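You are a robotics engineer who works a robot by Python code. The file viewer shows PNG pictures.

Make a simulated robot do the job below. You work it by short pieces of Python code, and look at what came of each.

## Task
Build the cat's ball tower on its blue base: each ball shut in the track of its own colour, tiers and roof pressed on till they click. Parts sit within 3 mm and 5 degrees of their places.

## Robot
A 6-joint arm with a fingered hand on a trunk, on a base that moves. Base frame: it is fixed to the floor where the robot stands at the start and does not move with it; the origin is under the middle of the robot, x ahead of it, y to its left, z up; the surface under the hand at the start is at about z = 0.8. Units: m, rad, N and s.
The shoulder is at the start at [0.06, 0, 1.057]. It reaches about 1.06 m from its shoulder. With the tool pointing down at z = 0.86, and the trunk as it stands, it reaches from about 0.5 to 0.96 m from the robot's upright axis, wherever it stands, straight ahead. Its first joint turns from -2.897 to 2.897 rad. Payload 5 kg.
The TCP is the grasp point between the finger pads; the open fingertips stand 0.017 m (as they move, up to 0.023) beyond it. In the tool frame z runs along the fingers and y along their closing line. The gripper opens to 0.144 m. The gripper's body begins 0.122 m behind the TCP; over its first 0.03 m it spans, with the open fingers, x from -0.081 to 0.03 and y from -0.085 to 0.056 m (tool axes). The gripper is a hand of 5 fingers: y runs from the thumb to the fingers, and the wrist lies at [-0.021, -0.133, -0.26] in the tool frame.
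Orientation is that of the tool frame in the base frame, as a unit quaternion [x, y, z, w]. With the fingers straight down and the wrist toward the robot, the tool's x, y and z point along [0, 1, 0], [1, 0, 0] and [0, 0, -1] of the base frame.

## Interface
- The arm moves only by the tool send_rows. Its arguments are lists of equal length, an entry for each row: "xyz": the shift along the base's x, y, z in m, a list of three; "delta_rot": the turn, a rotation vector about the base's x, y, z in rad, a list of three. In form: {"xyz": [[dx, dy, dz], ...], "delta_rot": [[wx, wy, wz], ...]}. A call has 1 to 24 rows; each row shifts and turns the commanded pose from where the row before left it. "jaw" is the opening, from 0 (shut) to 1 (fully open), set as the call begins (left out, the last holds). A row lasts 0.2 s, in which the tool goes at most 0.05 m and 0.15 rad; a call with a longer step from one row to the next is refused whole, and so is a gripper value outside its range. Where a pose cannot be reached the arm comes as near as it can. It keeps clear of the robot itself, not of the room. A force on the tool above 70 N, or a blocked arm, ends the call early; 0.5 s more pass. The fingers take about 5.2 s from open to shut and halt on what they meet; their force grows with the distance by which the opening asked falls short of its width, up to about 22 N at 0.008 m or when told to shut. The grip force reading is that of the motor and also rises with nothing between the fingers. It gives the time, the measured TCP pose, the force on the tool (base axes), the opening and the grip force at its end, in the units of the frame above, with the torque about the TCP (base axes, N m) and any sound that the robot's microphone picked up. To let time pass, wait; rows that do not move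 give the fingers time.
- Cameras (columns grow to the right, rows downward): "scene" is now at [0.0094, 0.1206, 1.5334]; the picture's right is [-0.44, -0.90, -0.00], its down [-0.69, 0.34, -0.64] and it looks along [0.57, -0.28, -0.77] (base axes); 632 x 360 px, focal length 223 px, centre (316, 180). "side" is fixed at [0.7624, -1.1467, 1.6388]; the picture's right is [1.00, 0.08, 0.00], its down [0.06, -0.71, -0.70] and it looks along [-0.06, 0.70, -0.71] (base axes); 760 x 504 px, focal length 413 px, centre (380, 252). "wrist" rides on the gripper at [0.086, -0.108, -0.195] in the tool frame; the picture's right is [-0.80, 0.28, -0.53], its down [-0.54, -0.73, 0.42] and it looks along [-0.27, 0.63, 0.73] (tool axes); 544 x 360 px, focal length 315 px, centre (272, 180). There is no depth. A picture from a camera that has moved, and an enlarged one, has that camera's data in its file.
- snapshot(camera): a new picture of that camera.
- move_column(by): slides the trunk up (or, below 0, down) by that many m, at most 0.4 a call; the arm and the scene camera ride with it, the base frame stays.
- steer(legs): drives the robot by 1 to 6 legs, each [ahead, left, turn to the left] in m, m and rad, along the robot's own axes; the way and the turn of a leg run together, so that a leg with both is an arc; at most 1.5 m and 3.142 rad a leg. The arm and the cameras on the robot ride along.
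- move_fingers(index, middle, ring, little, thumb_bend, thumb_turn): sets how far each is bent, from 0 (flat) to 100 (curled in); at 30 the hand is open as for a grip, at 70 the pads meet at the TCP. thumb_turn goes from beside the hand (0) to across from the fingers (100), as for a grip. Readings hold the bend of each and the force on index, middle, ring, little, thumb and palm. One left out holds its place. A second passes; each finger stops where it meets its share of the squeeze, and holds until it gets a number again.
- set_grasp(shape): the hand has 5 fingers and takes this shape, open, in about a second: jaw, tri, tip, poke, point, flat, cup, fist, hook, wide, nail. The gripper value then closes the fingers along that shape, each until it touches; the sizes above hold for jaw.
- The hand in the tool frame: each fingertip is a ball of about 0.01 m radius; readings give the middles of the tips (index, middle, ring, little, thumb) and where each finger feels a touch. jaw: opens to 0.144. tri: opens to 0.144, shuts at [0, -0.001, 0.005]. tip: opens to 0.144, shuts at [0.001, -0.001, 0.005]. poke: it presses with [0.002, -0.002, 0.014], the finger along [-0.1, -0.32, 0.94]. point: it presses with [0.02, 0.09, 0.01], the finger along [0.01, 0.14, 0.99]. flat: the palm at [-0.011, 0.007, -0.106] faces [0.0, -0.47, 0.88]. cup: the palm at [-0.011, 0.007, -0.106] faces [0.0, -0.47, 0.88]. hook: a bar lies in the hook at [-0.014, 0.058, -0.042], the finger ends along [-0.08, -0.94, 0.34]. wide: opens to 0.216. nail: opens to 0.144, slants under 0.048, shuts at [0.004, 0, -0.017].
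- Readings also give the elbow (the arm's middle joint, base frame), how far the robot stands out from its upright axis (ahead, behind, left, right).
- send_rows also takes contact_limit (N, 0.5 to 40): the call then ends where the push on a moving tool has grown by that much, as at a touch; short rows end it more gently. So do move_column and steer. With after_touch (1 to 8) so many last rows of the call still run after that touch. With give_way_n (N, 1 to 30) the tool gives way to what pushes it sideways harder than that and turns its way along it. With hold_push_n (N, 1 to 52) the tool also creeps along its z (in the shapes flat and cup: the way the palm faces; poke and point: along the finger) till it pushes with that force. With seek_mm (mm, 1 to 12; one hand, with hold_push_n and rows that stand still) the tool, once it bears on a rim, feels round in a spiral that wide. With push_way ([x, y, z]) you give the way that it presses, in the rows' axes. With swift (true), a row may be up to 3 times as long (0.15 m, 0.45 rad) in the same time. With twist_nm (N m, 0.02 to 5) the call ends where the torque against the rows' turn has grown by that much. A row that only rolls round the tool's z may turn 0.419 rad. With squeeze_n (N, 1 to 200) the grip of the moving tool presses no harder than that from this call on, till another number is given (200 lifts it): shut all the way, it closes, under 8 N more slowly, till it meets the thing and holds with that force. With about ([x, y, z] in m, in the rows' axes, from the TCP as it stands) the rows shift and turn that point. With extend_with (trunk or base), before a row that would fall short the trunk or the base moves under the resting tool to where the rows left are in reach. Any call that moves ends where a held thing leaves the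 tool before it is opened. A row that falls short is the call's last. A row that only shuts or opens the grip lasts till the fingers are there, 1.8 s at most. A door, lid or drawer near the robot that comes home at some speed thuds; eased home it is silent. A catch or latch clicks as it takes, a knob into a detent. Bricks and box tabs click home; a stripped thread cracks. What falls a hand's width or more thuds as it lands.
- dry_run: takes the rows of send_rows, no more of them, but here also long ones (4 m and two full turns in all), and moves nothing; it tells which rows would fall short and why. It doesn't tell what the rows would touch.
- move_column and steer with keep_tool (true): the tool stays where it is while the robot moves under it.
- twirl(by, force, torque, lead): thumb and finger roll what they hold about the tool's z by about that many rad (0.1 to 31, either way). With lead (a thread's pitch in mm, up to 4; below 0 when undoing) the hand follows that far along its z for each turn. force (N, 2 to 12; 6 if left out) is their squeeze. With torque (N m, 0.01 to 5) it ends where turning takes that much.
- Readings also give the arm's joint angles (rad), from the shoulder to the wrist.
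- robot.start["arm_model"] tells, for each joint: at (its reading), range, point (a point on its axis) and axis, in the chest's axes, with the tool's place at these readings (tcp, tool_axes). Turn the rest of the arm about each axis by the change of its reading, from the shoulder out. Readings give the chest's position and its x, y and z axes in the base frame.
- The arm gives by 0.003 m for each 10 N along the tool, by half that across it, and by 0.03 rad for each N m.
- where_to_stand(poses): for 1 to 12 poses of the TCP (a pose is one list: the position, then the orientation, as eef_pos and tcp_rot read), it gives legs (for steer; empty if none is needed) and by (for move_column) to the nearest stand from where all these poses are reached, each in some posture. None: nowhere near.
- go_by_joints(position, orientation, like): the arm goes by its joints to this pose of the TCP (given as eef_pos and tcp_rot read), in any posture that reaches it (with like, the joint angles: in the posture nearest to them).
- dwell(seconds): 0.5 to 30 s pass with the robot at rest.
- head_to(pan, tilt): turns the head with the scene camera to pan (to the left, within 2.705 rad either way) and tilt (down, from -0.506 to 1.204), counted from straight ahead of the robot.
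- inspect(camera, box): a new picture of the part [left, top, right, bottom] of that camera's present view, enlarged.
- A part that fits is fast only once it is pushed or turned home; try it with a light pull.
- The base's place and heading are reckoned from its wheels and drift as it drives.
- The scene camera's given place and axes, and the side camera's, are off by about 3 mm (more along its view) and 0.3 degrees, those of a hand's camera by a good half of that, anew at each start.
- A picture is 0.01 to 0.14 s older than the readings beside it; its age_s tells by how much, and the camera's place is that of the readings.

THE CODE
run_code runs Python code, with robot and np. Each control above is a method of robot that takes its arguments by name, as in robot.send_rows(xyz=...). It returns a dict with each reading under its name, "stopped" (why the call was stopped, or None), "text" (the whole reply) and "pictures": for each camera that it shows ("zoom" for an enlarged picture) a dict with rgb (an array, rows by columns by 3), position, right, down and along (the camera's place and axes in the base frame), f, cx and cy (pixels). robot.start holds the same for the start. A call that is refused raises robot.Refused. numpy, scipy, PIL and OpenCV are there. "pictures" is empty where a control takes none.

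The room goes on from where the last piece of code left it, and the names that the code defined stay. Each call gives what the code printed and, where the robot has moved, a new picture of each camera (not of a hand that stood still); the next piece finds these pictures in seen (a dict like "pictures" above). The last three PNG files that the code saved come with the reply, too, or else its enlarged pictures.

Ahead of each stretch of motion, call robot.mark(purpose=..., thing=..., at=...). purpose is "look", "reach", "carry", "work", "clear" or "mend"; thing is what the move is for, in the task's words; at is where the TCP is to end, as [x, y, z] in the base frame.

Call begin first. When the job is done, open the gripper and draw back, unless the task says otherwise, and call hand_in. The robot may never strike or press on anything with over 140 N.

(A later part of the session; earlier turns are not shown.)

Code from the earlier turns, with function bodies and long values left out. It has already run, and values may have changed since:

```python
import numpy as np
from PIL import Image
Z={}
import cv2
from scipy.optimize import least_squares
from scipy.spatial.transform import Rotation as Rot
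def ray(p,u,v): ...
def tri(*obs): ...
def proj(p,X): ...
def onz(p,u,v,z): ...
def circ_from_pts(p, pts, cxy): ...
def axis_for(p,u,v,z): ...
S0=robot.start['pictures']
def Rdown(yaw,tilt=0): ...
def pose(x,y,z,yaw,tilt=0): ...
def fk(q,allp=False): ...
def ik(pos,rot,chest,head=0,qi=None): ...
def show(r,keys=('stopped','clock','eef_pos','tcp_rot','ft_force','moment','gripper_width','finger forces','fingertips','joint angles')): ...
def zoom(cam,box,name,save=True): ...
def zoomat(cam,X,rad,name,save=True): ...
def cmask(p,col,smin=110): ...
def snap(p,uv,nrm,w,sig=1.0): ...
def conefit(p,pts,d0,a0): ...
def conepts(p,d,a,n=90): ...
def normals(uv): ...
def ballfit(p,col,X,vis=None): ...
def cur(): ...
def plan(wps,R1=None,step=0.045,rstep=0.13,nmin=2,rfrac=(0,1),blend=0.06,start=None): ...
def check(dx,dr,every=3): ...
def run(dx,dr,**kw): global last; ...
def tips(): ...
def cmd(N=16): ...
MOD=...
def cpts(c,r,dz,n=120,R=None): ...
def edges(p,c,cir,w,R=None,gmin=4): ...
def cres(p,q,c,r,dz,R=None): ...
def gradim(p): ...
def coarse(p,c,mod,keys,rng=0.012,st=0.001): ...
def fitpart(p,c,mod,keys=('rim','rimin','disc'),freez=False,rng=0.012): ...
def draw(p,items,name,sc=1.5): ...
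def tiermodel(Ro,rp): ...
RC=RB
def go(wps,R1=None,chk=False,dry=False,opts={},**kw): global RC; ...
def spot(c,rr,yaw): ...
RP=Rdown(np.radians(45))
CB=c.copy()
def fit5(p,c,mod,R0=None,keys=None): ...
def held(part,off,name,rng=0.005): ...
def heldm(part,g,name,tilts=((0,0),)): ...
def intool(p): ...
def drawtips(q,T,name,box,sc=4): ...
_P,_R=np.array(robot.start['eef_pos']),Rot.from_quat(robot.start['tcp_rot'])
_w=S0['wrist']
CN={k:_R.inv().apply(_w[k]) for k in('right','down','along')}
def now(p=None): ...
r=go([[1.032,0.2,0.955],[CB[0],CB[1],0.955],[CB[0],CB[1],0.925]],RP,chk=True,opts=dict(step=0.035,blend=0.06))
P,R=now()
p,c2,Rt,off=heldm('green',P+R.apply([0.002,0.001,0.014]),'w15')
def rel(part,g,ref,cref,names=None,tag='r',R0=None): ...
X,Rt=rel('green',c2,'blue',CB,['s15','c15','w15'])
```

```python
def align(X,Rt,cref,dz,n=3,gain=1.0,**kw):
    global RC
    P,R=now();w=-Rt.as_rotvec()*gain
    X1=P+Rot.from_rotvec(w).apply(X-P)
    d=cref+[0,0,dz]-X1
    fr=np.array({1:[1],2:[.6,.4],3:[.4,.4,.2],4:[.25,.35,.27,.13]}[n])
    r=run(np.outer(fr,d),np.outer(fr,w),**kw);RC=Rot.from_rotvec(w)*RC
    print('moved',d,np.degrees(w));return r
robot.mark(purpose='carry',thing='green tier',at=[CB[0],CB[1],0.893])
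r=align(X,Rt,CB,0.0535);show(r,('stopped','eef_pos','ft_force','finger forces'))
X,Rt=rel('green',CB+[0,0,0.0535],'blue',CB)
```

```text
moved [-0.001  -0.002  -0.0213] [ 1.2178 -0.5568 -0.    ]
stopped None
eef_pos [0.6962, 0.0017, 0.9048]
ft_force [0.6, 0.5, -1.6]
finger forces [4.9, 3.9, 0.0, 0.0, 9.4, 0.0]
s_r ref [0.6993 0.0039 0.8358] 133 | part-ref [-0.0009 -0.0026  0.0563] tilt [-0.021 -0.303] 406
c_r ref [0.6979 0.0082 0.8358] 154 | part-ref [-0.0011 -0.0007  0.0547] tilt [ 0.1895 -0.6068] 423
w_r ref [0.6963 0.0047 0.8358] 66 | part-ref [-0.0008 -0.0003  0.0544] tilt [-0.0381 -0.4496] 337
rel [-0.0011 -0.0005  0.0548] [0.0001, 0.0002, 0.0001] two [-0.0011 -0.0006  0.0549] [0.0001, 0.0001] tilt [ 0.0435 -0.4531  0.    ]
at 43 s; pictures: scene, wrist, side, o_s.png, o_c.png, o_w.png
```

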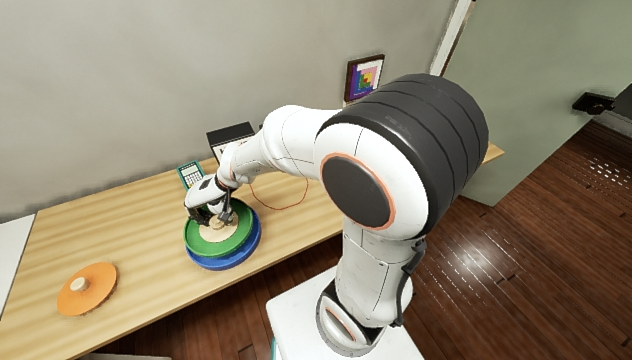

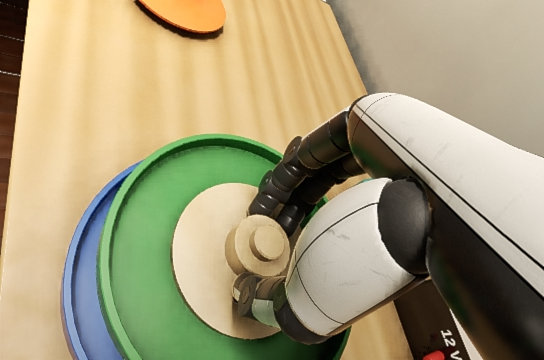

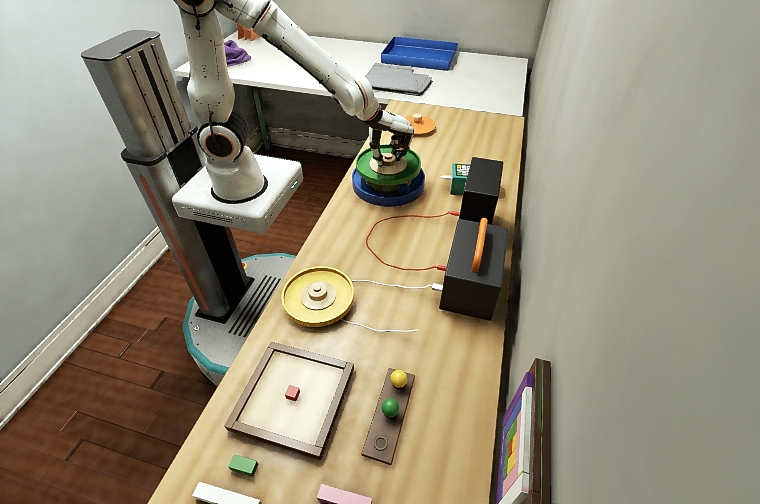

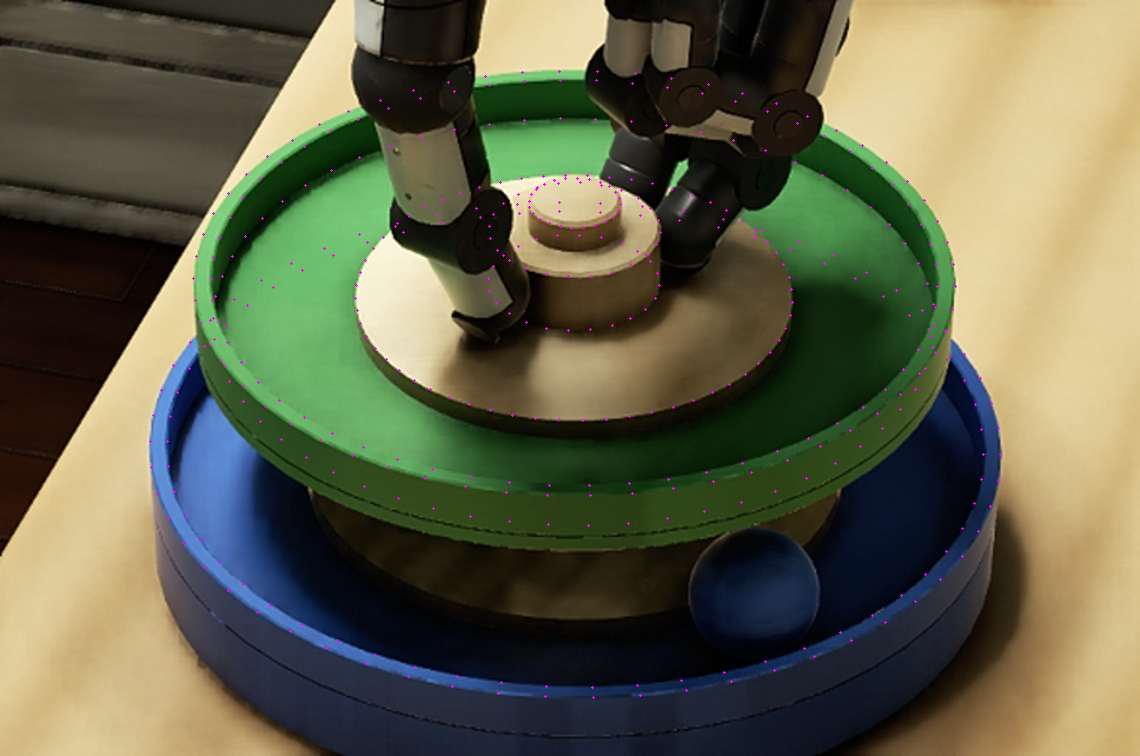

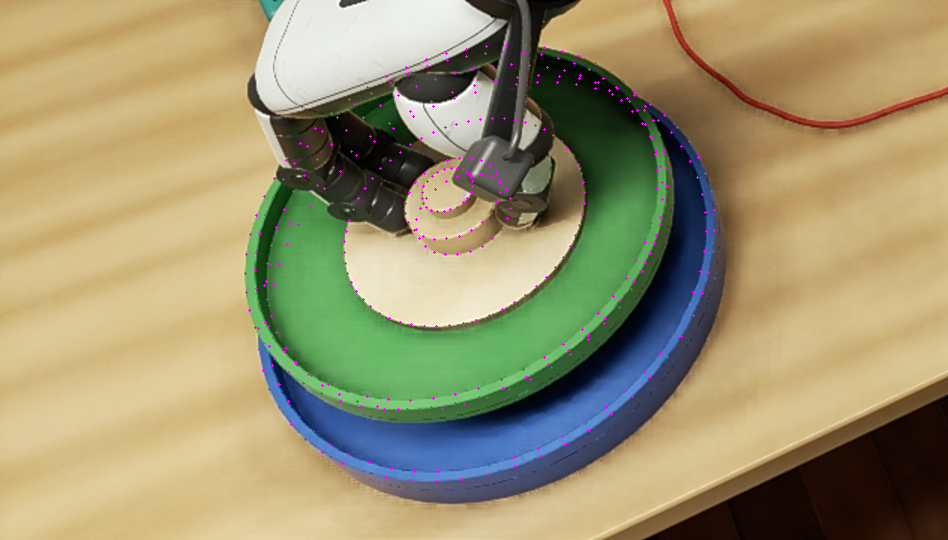

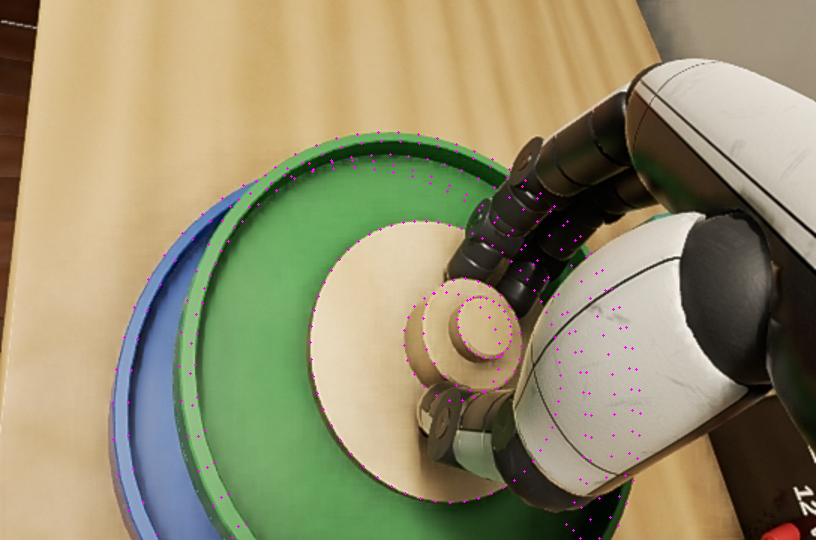

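```python
rows=[[0.0008,0.0005,-0.002]]+[[0,0,-0.002]]*6
r=run(rows,np.zeros((7,3)),contact_limit=6);print(r['text'])
P,R=now()
X,Rt=rel('green',np.r_[CB[:2],P[2]-0.014],'blue',CB)
```

```text
clock: 44.6
eef_pos: [0.6976, 0.0011, 0.8953]
tcp_rot: [0.385, 0.923, 0.01, 0.002]
ft_force: [-1.8, 0.3, -2.3]
moment: [-0.04, 0.04, 0.02]
gripper_width: 0.0418
finger_force: 11.9
shape: tri
bend: [58.0, 60.0, 100.0, 100.0, 58.0, 100.0]
finger forces: [5.9, 3.5, 0.0, 0.0, 10.7, 0.0]
fingertips: [[0.0133, 0.0316, 0.0058], [-0.012, 0.03, 0.0055], [-0.036, -0.0062, -0.0932], [-0.0526, -0.0071, -0.1003], [0.0003, -0.0306, 0.0041]]
touch: [[0.0097, 0.0227, 0.0056], [-0.0088, 0.0222, 0.0048], -, -, [0.0011, -0.0246, 0.0048]]
joint angles: [-0.318, 0.012, 0.0, 2.327, 0.895, 0.536, -1.669]
elbow: [0.2939, -0.1496, 1.4101]
joints allow a turn about the tool's z of: [0.175, -1.571]
trunk travel left (down, up): [-0.466, 0.124]
robot x, y, heading: [0.1895, -0.1386, -0.198]
stands out: [0.557, 0.319, 0.319, 0.319]
chest position: [0.194, -0.141, 1.0572]
chest axes: [[0.9794, -0.2021, -0.0006], [0.2021, 0.9794, -0.0009], [0.0007, 0.0008, 1.0]]
head pan, tilt: [-0.459, 0.878]
heard: snap
stopped in row 7: the force on the tool changed by as much as was asked; the commanded pose now lies on the row's line, as far along as the tool got
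s_r ref [0.6993 0.0037 0.8358] 141 | part-ref [ 0.0002 -0.0015  0.0462] tilt [-0.1142  0.0809] 417
c_r ref [0.6979 0.0081 0.8358] 164 | part-ref [-0.0003 -0.0002  0.0459] tilt [ 0.0824 -0.1273] 403
w_r ref [0.6963 0.0058 0.8358] 67 | part-ref [ 0.0001 -0.0002  0.0462] tilt [-0.1584 -0.0275] 349
rel [ 0.0003 -0.0001  0.0453] [0.0002, 0.0002, 0.0003] two [ 0.0001 -0.0001  0.0452] [0.0001, 0.0001] tilt [-0.0634 -0.0246  0.    ]
at 45 s; pictures: scene, wrist, side, o_s.png, o_c.png, o_w.png
```

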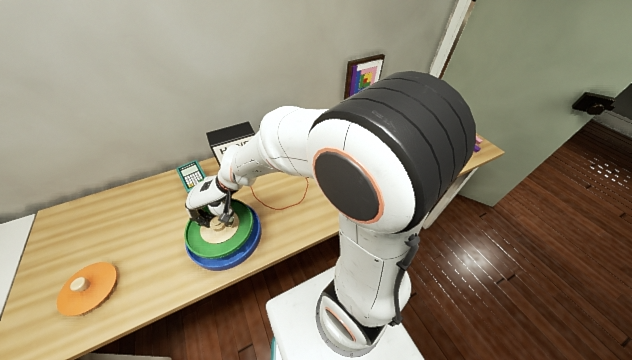

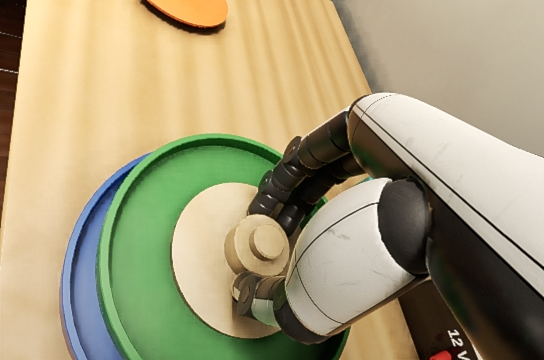

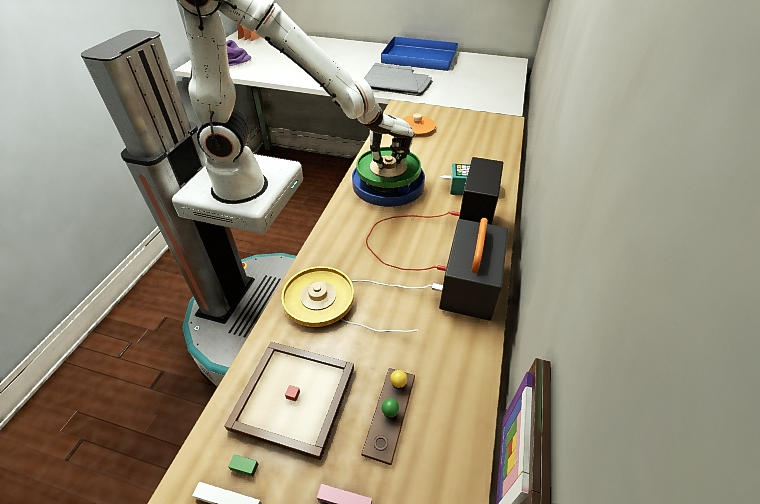

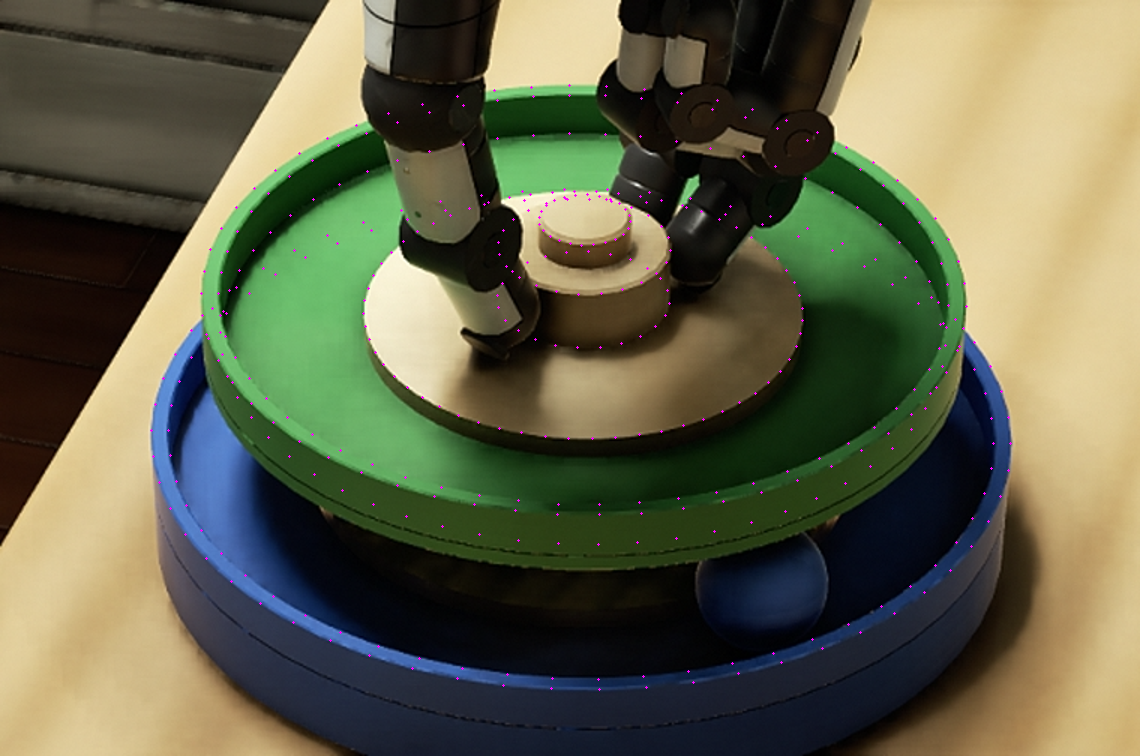

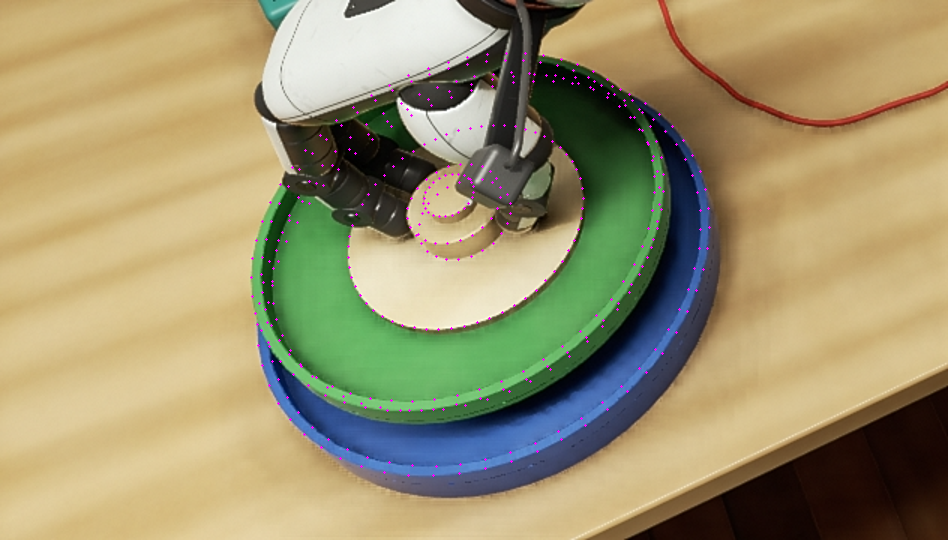

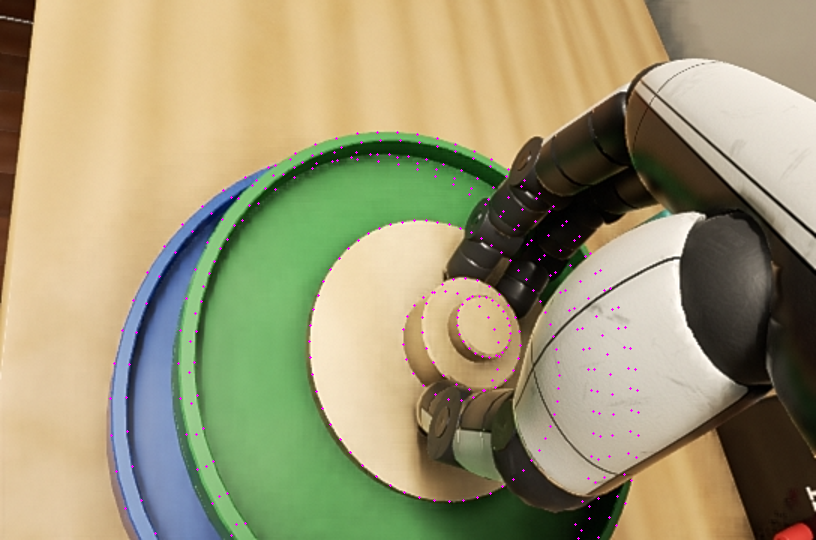

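```python
robot.mark(purpose='work',thing='green tier',at=[CB[0],CB[1],0.892])
r=run([[0,0,-0.0015]]*6,np.zeros((6,3)),contact_limit=18);print(r['text'])
P,R=now()
X,Rt=rel('green',X,'blue',CB)
```

```text
clock: 46.4
eef_pos: [0.6977, 0.0013, 0.8952]
tcp_rot: [0.385, 0.923, 0.01, 0.002]
ft_force: [-0.8, -0.2, 0.5]
moment: [-0.05, 0.02, -0.03]
gripper_width: 0.0417
finger_force: 11.9
shape: tri
bend: [58.0, 60.0, 100.0, 100.0, 58.0, 100.0]
finger forces: [5.3, 3.8, 0.1, 0.0, 11.9, 0.1]
fingertips: [[0.0134, 0.0299, 0.0062], [-0.012, 0.03, 0.0055], [-0.036, -0.0062, -0.0932], [-0.0526, -0.0074, -0.1006], [-0.0006, -0.0315, 0.003]]
touch: [[0.0103, 0.0229, 0.006], [-0.009, 0.0216, 0.004], -, -, [0.0005, -0.0251, 0.0067]]
joint angles: [-0.319, 0.014, 0.0, 2.327, 0.895, 0.534, -1.667]
elbow: [0.2939, -0.1496, 1.4101]
joints allow a turn about the tool's z of: [0.175, -1.571]
trunk travel left (down, up): [-0.467, 0.123]
robot x, y, heading: [0.1896, -0.1386, -0.198]
stands out: [0.557, 0.319, 0.319, 0.319]
chest position: [0.1939, -0.1411, 1.0571]
chest axes: [[0.9794, -0.202, -0.0005], [0.202, 0.9794, -0.0008], [0.0006, 0.0007, 1.0]]
head pan, tilt: [-0.459, 0.878]
stopped in row 6: the force on the tool changed by as much as was asked; the commanded pose now lies on the row's line, as far along as the tool got
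s_r ref [0.6993 0.0038 0.8358] 140 | part-ref [ 0.0002 -0.0016  0.0462] tilt [-0.1091  0.0845] 413
c_r ref [0.6978 0.0081 0.8358] 157 | part-ref [-0.0003 -0.0002  0.0459] tilt [ 0.0932 -0.058 ] 415
w_r ref [0.6963 0.0058 0.8358] 63 | part-ref [ 0.0001 -0.0001  0.0462] tilt [-0.157  -0.0569] 333
rel [ 0.0003 -0.0001  0.0453] [0.0002, 0.0002, 0.0004] two [ 0.0002 -0.0001  0.0451] [0.0, 0.0] tilt [-0.0576 -0.0102  0.    ]
at 46 s; pictures: scene, wrist, side, o_s.png, o_c.png, o_w.png
```

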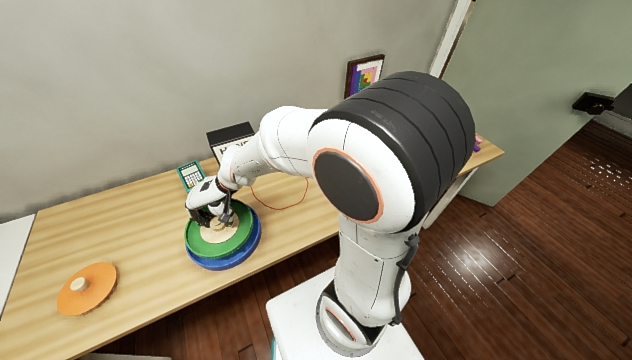

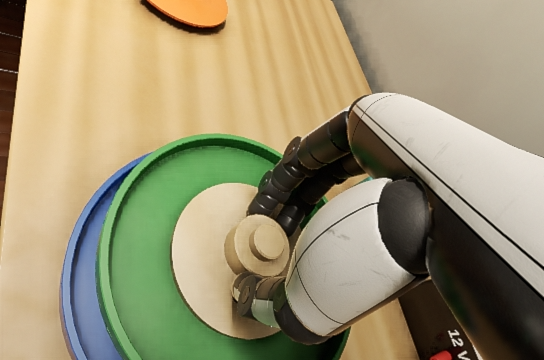

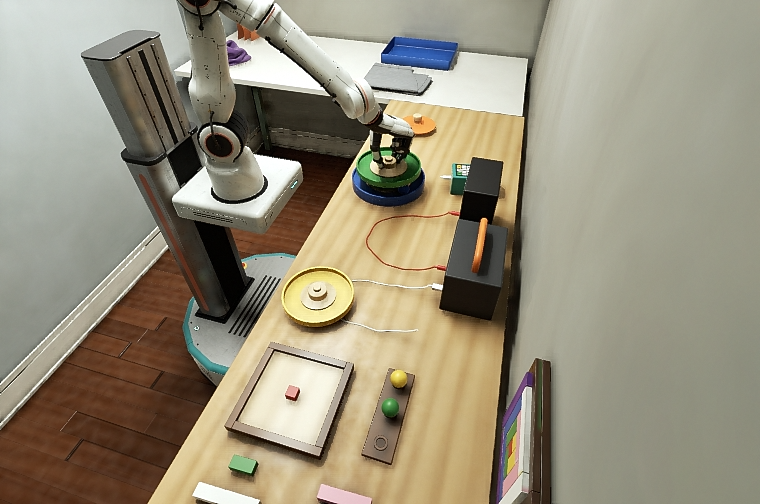

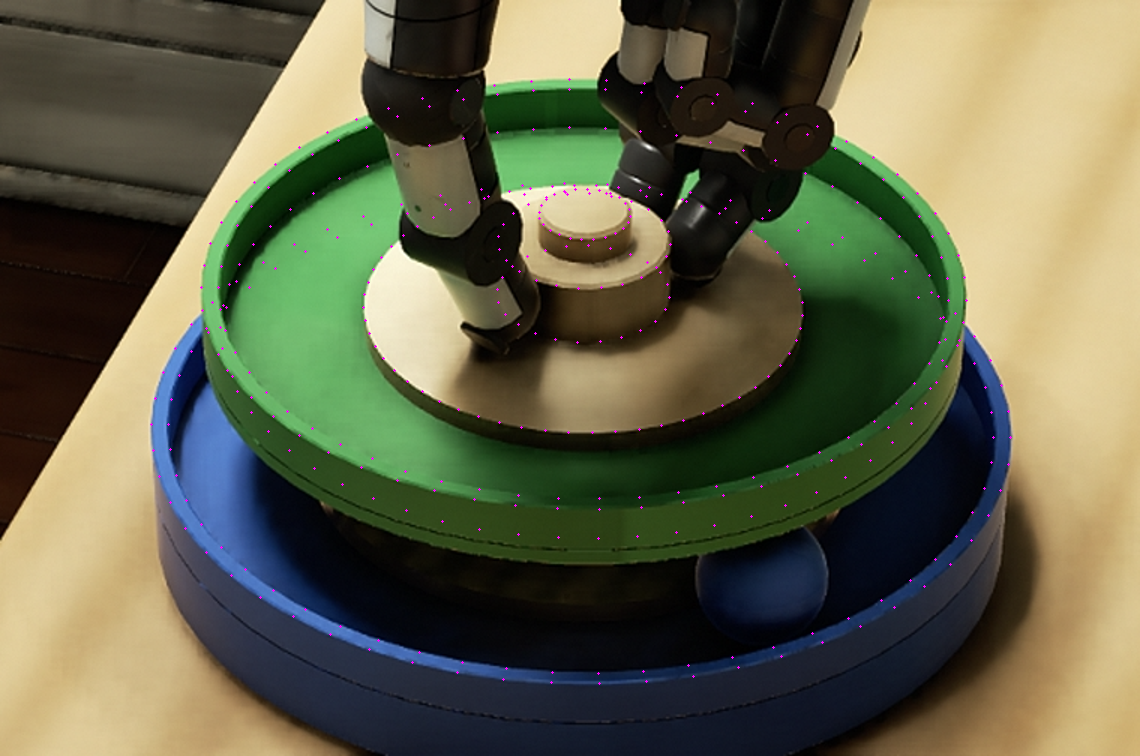

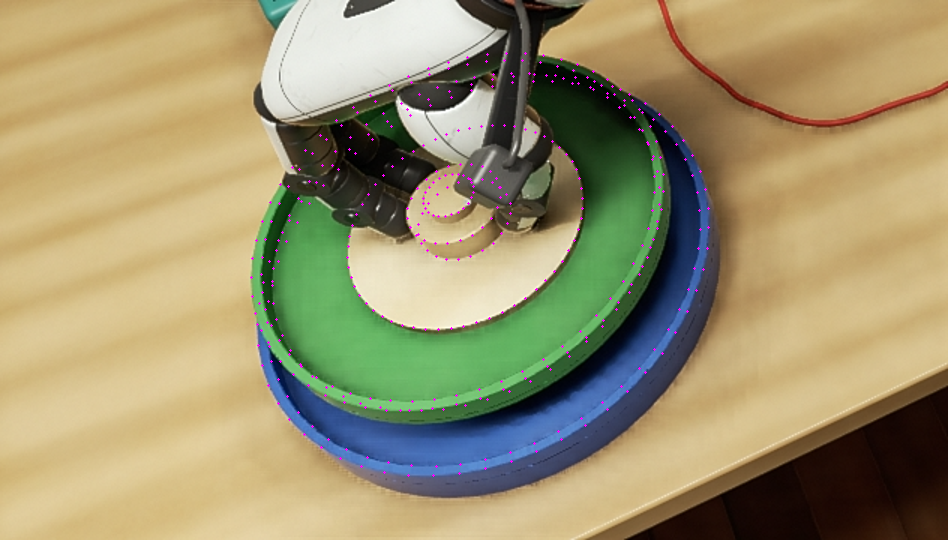

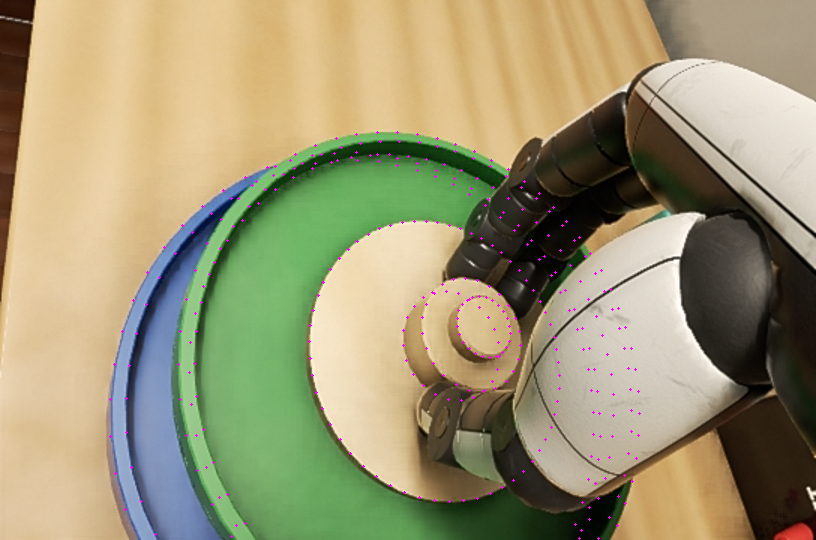

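```python
robot.mark(purpose='work',thing='green tier',at=[CB[0],CB[1],0.897])
r=run([[0,0,0.0013]]*2+[[0,0,0]]*3,np.zeros((5,3)));show(r,('stopped','eef_pos','ft_force','mean force','finger forces','heard'))
X,Rt=rel('green',X,'blue',CB)
a=zoomat('side',[0.72,-0.2,0.8],0.16,'s_tab',False);b=Z['c1_blue']
zoomat('side',[0.70,-0.11,0.815],0.045,'s_edge')
zoomat('scene',[0.585,0.0,0.815],0.06,'c_edge');
```

```text
stopped None
eef_pos [0.6972, 0.0014, 0.8956]
ft_force [3.1, -1.3, -4.8]
mean force [2.58, -1.11, -5.63]
finger forces [4.9, 4.3, 0.0, 0.0, 8.6, 0.0]
heard None
s_r ref [0.6993 0.0038 0.8358] 136 | part-ref [ 0.0002 -0.0018  0.0462] tilt [-0.1086  0.085 ] 406
c_r ref [0.6978 0.0082 0.8358] 159 | part-ref [-0.0003 -0.0001  0.0458] tilt [ 0.1436 -0.0609] 401
w_r ref [0.6964 0.0045 0.8358] 62 | part-ref [0.0002 0.     0.0456] tilt [-0.1411  0.0277] 340
rel [ 0.0002 -0.0001  0.0452] [0.0001, 0.0001, 0.0003] two [ 0.0001 -0.0002  0.0451] [0.0, 0.0] tilt [-0.0354  0.0173  0.    ]
at 48 s; pictures: scene, wrist, side, o_w.png, s_edge.png, c_edge.png
```

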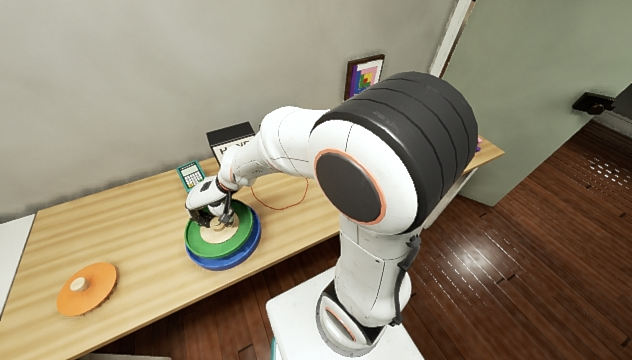

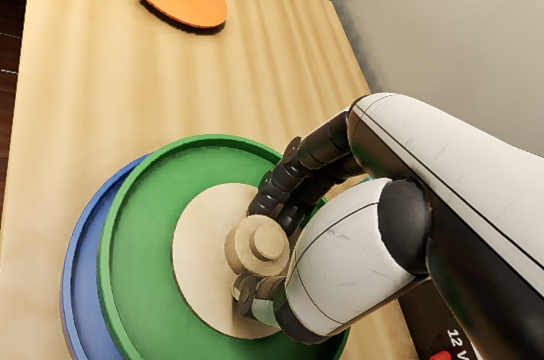

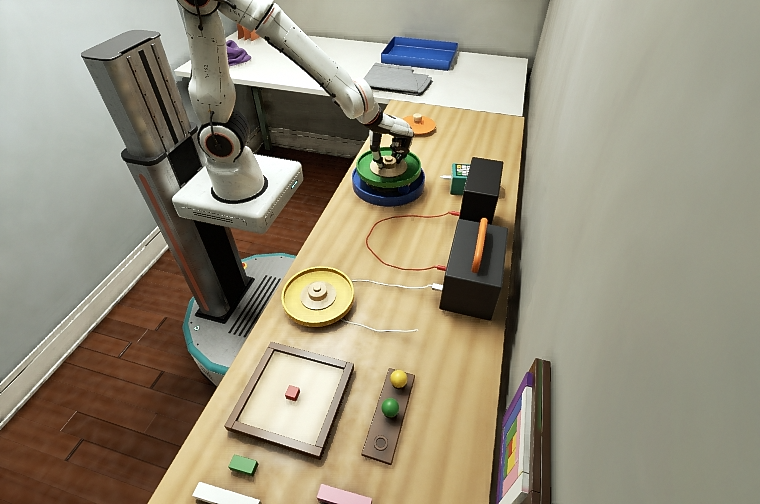

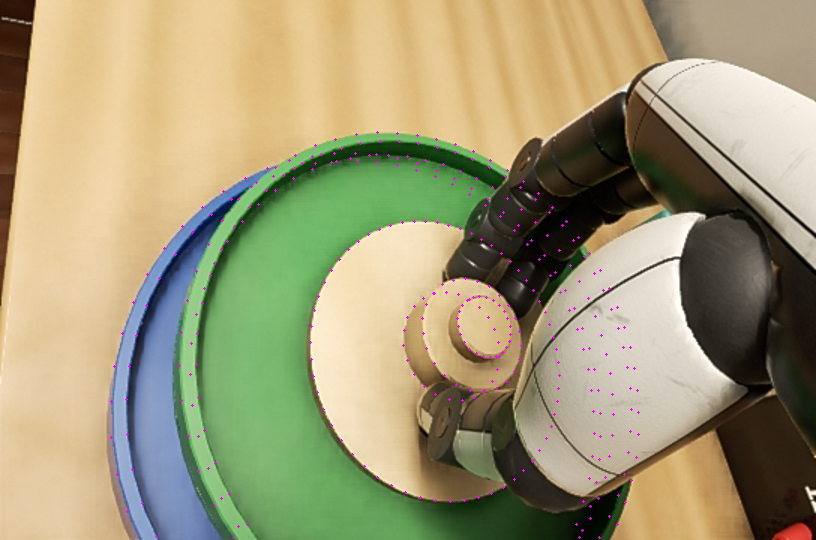

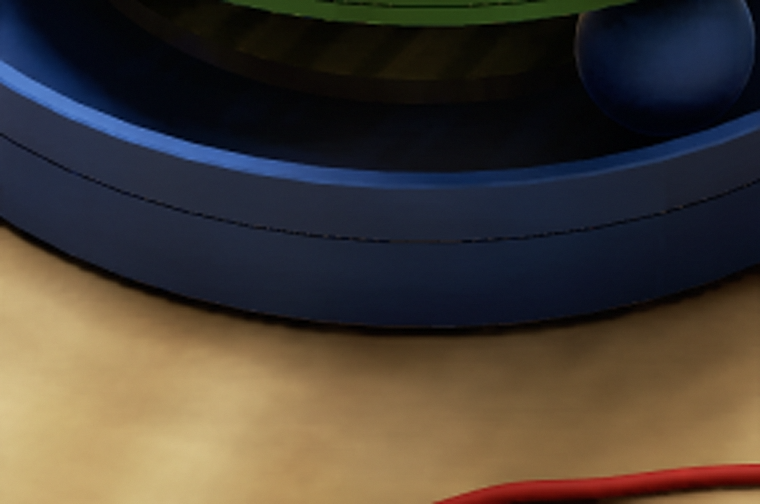

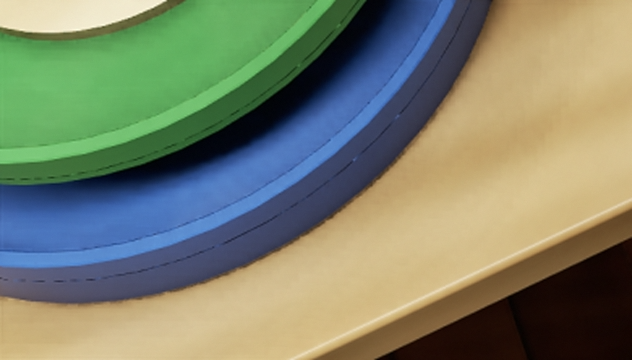

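```python
robot.mark(purpose='work',thing='green tier',at=[CB[0],CB[1],0.891])
r=run([[0,0,-0.002]]*6+[[0,0,0]]*2,np.zeros((8,3)));print(r['text'])
X,Rt=rel('green',X,'blue',CB)
```

```text
clock: 49.2
eef_pos: [0.6976, 0.0011, 0.895]
tcp_rot: [0.387, 0.922, 0.01, 0.0]
ft_force: [-1.7, 0.8, 21.2]
mean force: [-1.92, 0.8, 21.34]
moment: [-0.1, 0.31, 0.03]
gripper_width: 0.0418
finger_force: 12.8
shape: tri
bend: [58.0, 60.0, 100.0, 100.0, 57.0, 100.0]
finger forces: [11.5, 4.0, 0.0, 0.0, 24.3, 0.0]
fingertips: [[0.0139, 0.0291, 0.0054], [-0.012, 0.03, 0.0055], [-0.036, -0.0062, -0.0932], [-0.0526, -0.0074, -0.1006], [0.0012, -0.0312, 0.0029]]
touch: [[0.0098, 0.0277, 0.0109], [-0.0093, 0.0214, 0.0051], -, -, [0.0035, -0.0296, 0.0115]]
joint angles: [-0.316, 0.019, 0.0, 2.323, 0.901, 0.538, -1.672]
elbow: [0.2954, -0.1466, 1.4096]
joints allow a turn about the tool's z of: [0.175, -1.571]
trunk travel left (down, up): [-0.467, 0.123]
robot x, y, heading: [0.1895, -0.1386, -0.198]
stands out: [0.557, 0.319, 0.319, 0.319]
chest position: [0.1918, -0.1408, 1.0579]
chest axes: [[0.9794, -0.202, 0.0004], [0.202, 0.9794, -0.0005], [-0.0003, 0.0005, 1.0]]
head pan, tilt: [-0.459, 0.878]
s_r ref [0.6993 0.0038 0.8358] 143 | part-ref [ 0.0002 -0.0017  0.0462] tilt [-0.1004  0.0811] 411
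c_r ref [0.6978 0.0082 0.8358] 159 | part-ref [-0.0003 -0.0001  0.0459] tilt [ 0.0659 -0.1495] 417
w_r ref [0.696  0.0045 0.8358] 62 | part-ref [0.0005 0.0005 0.0444] tilt [-0.1454  0.0592] 346
rel [0.0001 0.0001 0.045 ] [0.0001, 0.0003, 0.0003] two [ 0.0001 -0.0001  0.0451] [0.0, 0.0] tilt [-0.06   -0.0031  0.    ]
at 49 s; pictures: scene, wrist, side, o_s.png, o_c.png, o_w.png
```

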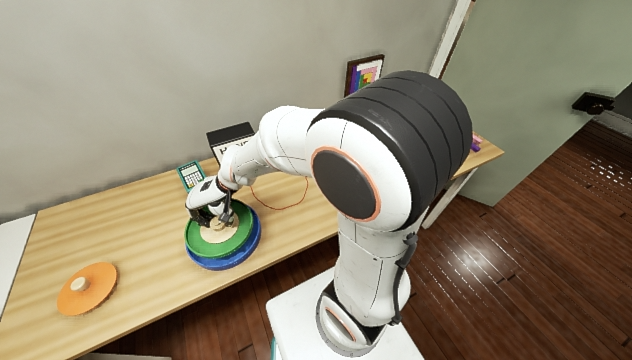

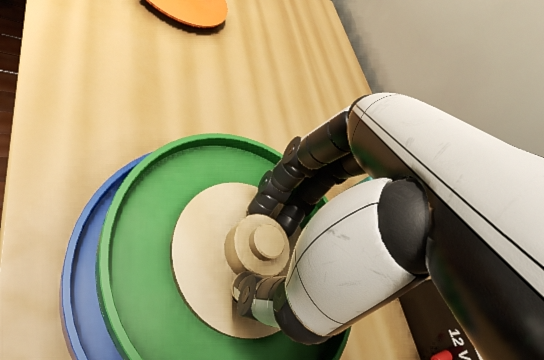

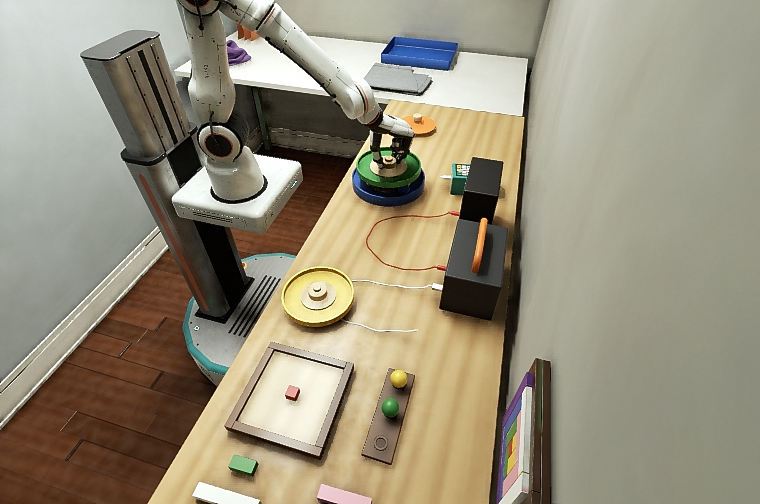

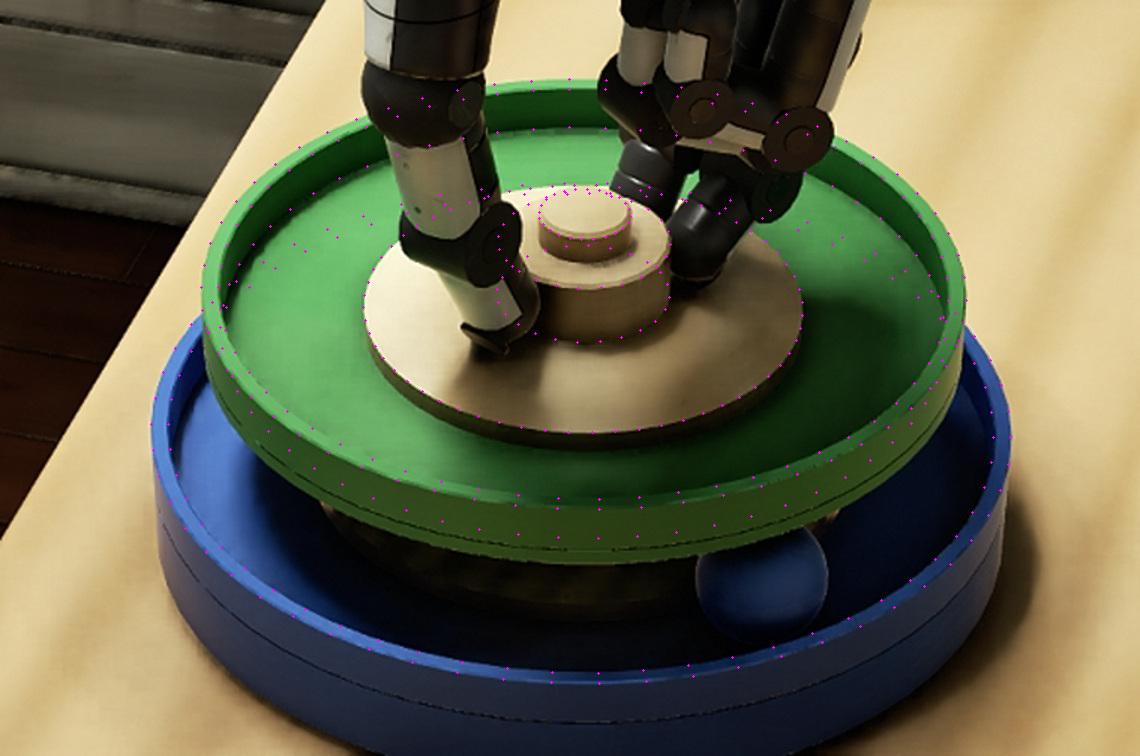

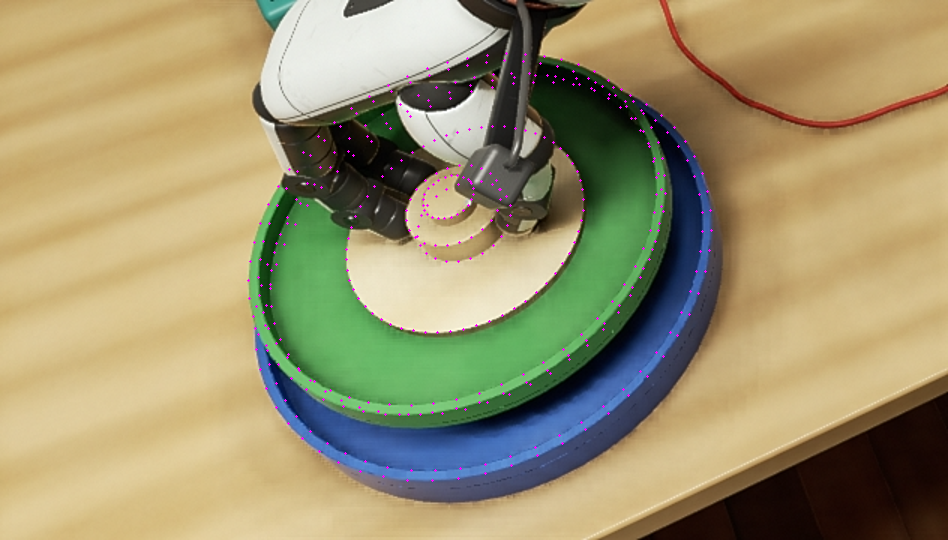

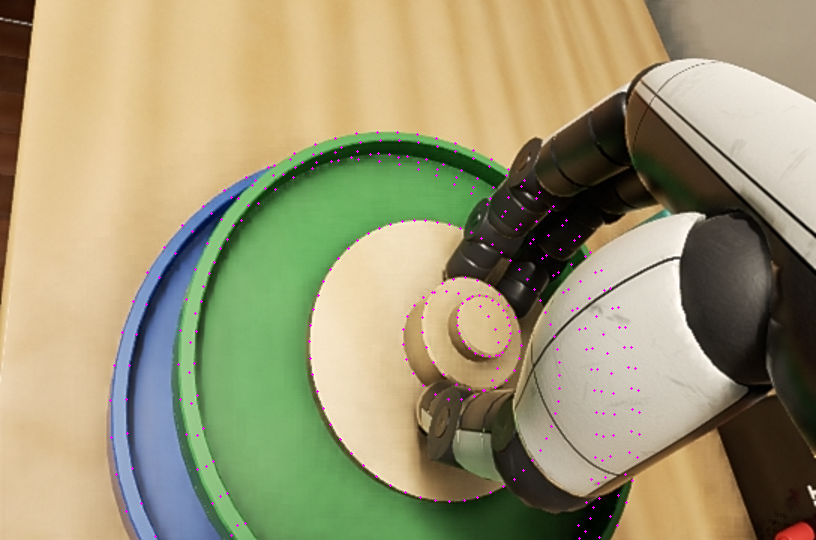

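```python
def shifted(p,c): q=dict(p);q['position']=p['position']+CB-c;return q
qs=shifted(Z['s_tab'],np.array([0.6993,0.0038,0.8358]))
cc,_,_=fitpart(Z['c1_blue'],CB,MOD['blue']);qc=shifted(Z['c1_blue'],cc)
cw,_,_=fitpart(Z['w5_blue'],CB,MOD['blue']);qw=shifted(Z['w5_blue'],cw)
def ortho(p,z,x0,x1,y0,y1,st=0.0005):
    xs,ys=np.meshgrid(np.arange(x0,x1,st),np.arange(y0,y1,st))
    uv=proj(p,np.c_[xs.ravel(),ys.ravel(),np.full(xs.size,z)]).astype(np.float32)-0.5
    im=cv2.remap(p['rgb'],uv[:,0].reshape(xs.shape),uv[:,1].reshape(xs.shape),cv2.INTER_LINEAR)
    return im
def red(im): im=im.astype(float)+1;return np.clip((im[...,0]-im[...,1])/im[...,0]-0.4,0,0.2)
for z in np.arange(0.795,0.809,0.001):
    A=ortho(qs,z,0.62,0.85,-0.36,-0.13);Bm=ortho(qc,z,0.62,0.85,-0.36,-0.13);m=(A.sum(-1)>0)&(Bm.sum(-1)>0)
    a,b=red(A)*m,red(Bm)*m;print(round(z,3),round((a*b).sum()/np.sqrt((a*a).sum()*(b*b).sum()),3))
A=ortho(qs,0.802,0.62,0.85,-0.36,-0.13);Bm=ortho(qc,0.802,0.62,0.85,-0.36,-0.13)
Image.fromarray(np.hstack([A,Bm])).save('orth.png')
p=Z['s_edge'];c=np.array([0.6993,0.0038])
for v in (187,242,328):
    o,d=ray(p,440,v);s=least_squares(lambda t:np.linalg.norm((o+d*t[0])[:2]-c)-0.122,[1.2]);print(v,(o+d*s.x[0]))
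print('cable px',p['f']/np.linalg.norm(np.array([0.75,-0.19,0.8])-p['position']))
```

```text
0.795 0.0
0.796 0.0
0.797 0.02
0.798 0.256
0.799 0.578
0.8 0.782
0.801 0.847
0.802 0.591
0.803 0.26
0.804 0.072
0.805 0.012
0.806 0.0
0.807 0.0
0.808 0.0
0.809 0.0
187 [ 0.7113 -0.1176  0.8361]
242 [ 0.7116 -0.1176  0.8224]
328 [ 0.7119 -0.1175  0.8006]
cable px 5189.621860597696
at 49 s; pictures: orth.png
```

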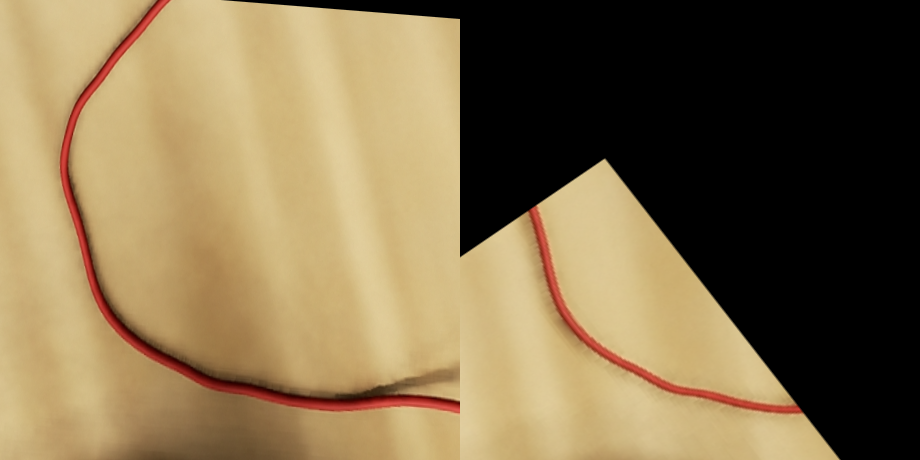

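```python
r=run([[0,0,-0.0022]]*3+[[0,0,0]]*2,np.zeros((5,3)));print(r['text'])
X,Rt=rel('green',X,'blue',CB)
import os
for f in('o_s','o_c','o_w'): os.remove(f+'.png')
```

```text
clock: 50.3
eef_pos: [0.697, 0.0032, 0.8951]
tcp_rot: [0.388, 0.922, 0.01, -0.001]
ft_force: [-5.2, -0.6, 37.1]
mean force: [-5.11, -0.4, 37.54]
moment: [-0.15, 0.55, 0.04]
gripper_width: 0.0427
finger_force: 11.9
shape: tri
bend: [59.0, 60.0, 100.0, 100.0, 57.0, 100.0]
finger forces: [16.7, 2.9, 0.0, 0.1, 34.6, 0.0]
fingertips: [[0.0139, 0.0291, 0.0054], [-0.0118, 0.028, 0.0042], [-0.036, -0.0062, -0.0932], [-0.0526, -0.0074, -0.1006], [0.0014, -0.0319, 0.0032]]
touch: [[0.01, 0.0289, 0.0133], [-0.0088, 0.0208, 0.0041], -, -, [0.0042, -0.033, 0.0128]]
joint angles: [-0.319, 0.026, 0.0, 2.316, 0.894, 0.538, -1.662]
elbow: [0.2976, -0.1461, 1.4113]
joints allow a turn about the tool's z of: [0.349, -1.571]
trunk travel left (down, up): [-0.467, 0.123]
robot x, y, heading: [0.1895, -0.1387, -0.198]
stands out: [0.558, 0.319, 0.319, 0.319]
chest position: [0.1902, -0.1418, 1.0576]
chest axes: [[0.9794, -0.202, 0.0012], [0.202, 0.9794, 0.0], [-0.0011, 0.0002, 1.0]]
head pan, tilt: [-0.459, 0.878]
s_r ref [0.6993 0.0038 0.8358] 143 | part-ref [ 0.0002 -0.0016  0.0462] tilt [-0.1032  0.0805] 419
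c_r ref [0.6978 0.0082 0.8358] 159 | part-ref [-0.0002 -0.0001  0.0457] tilt [ 0.0351 -0.1306] 408
w_r ref [0.6958 0.0049 0.8358] 64 | part-ref [0.0002 0.0001 0.0458] tilt [-0.145   0.0184] 332
rel [ 0.0003 -0.      0.0452] [0.0002, 0.0001, 0.0003] two [ 0.0002 -0.0001  0.0452] [0.0001, 0.0001] tilt [-0.071  -0.0106  0.    ]
at 50 s; pictures: scene, wrist, side, 304_zoom.png, 306_zoom.png, 307_zoom.png
```

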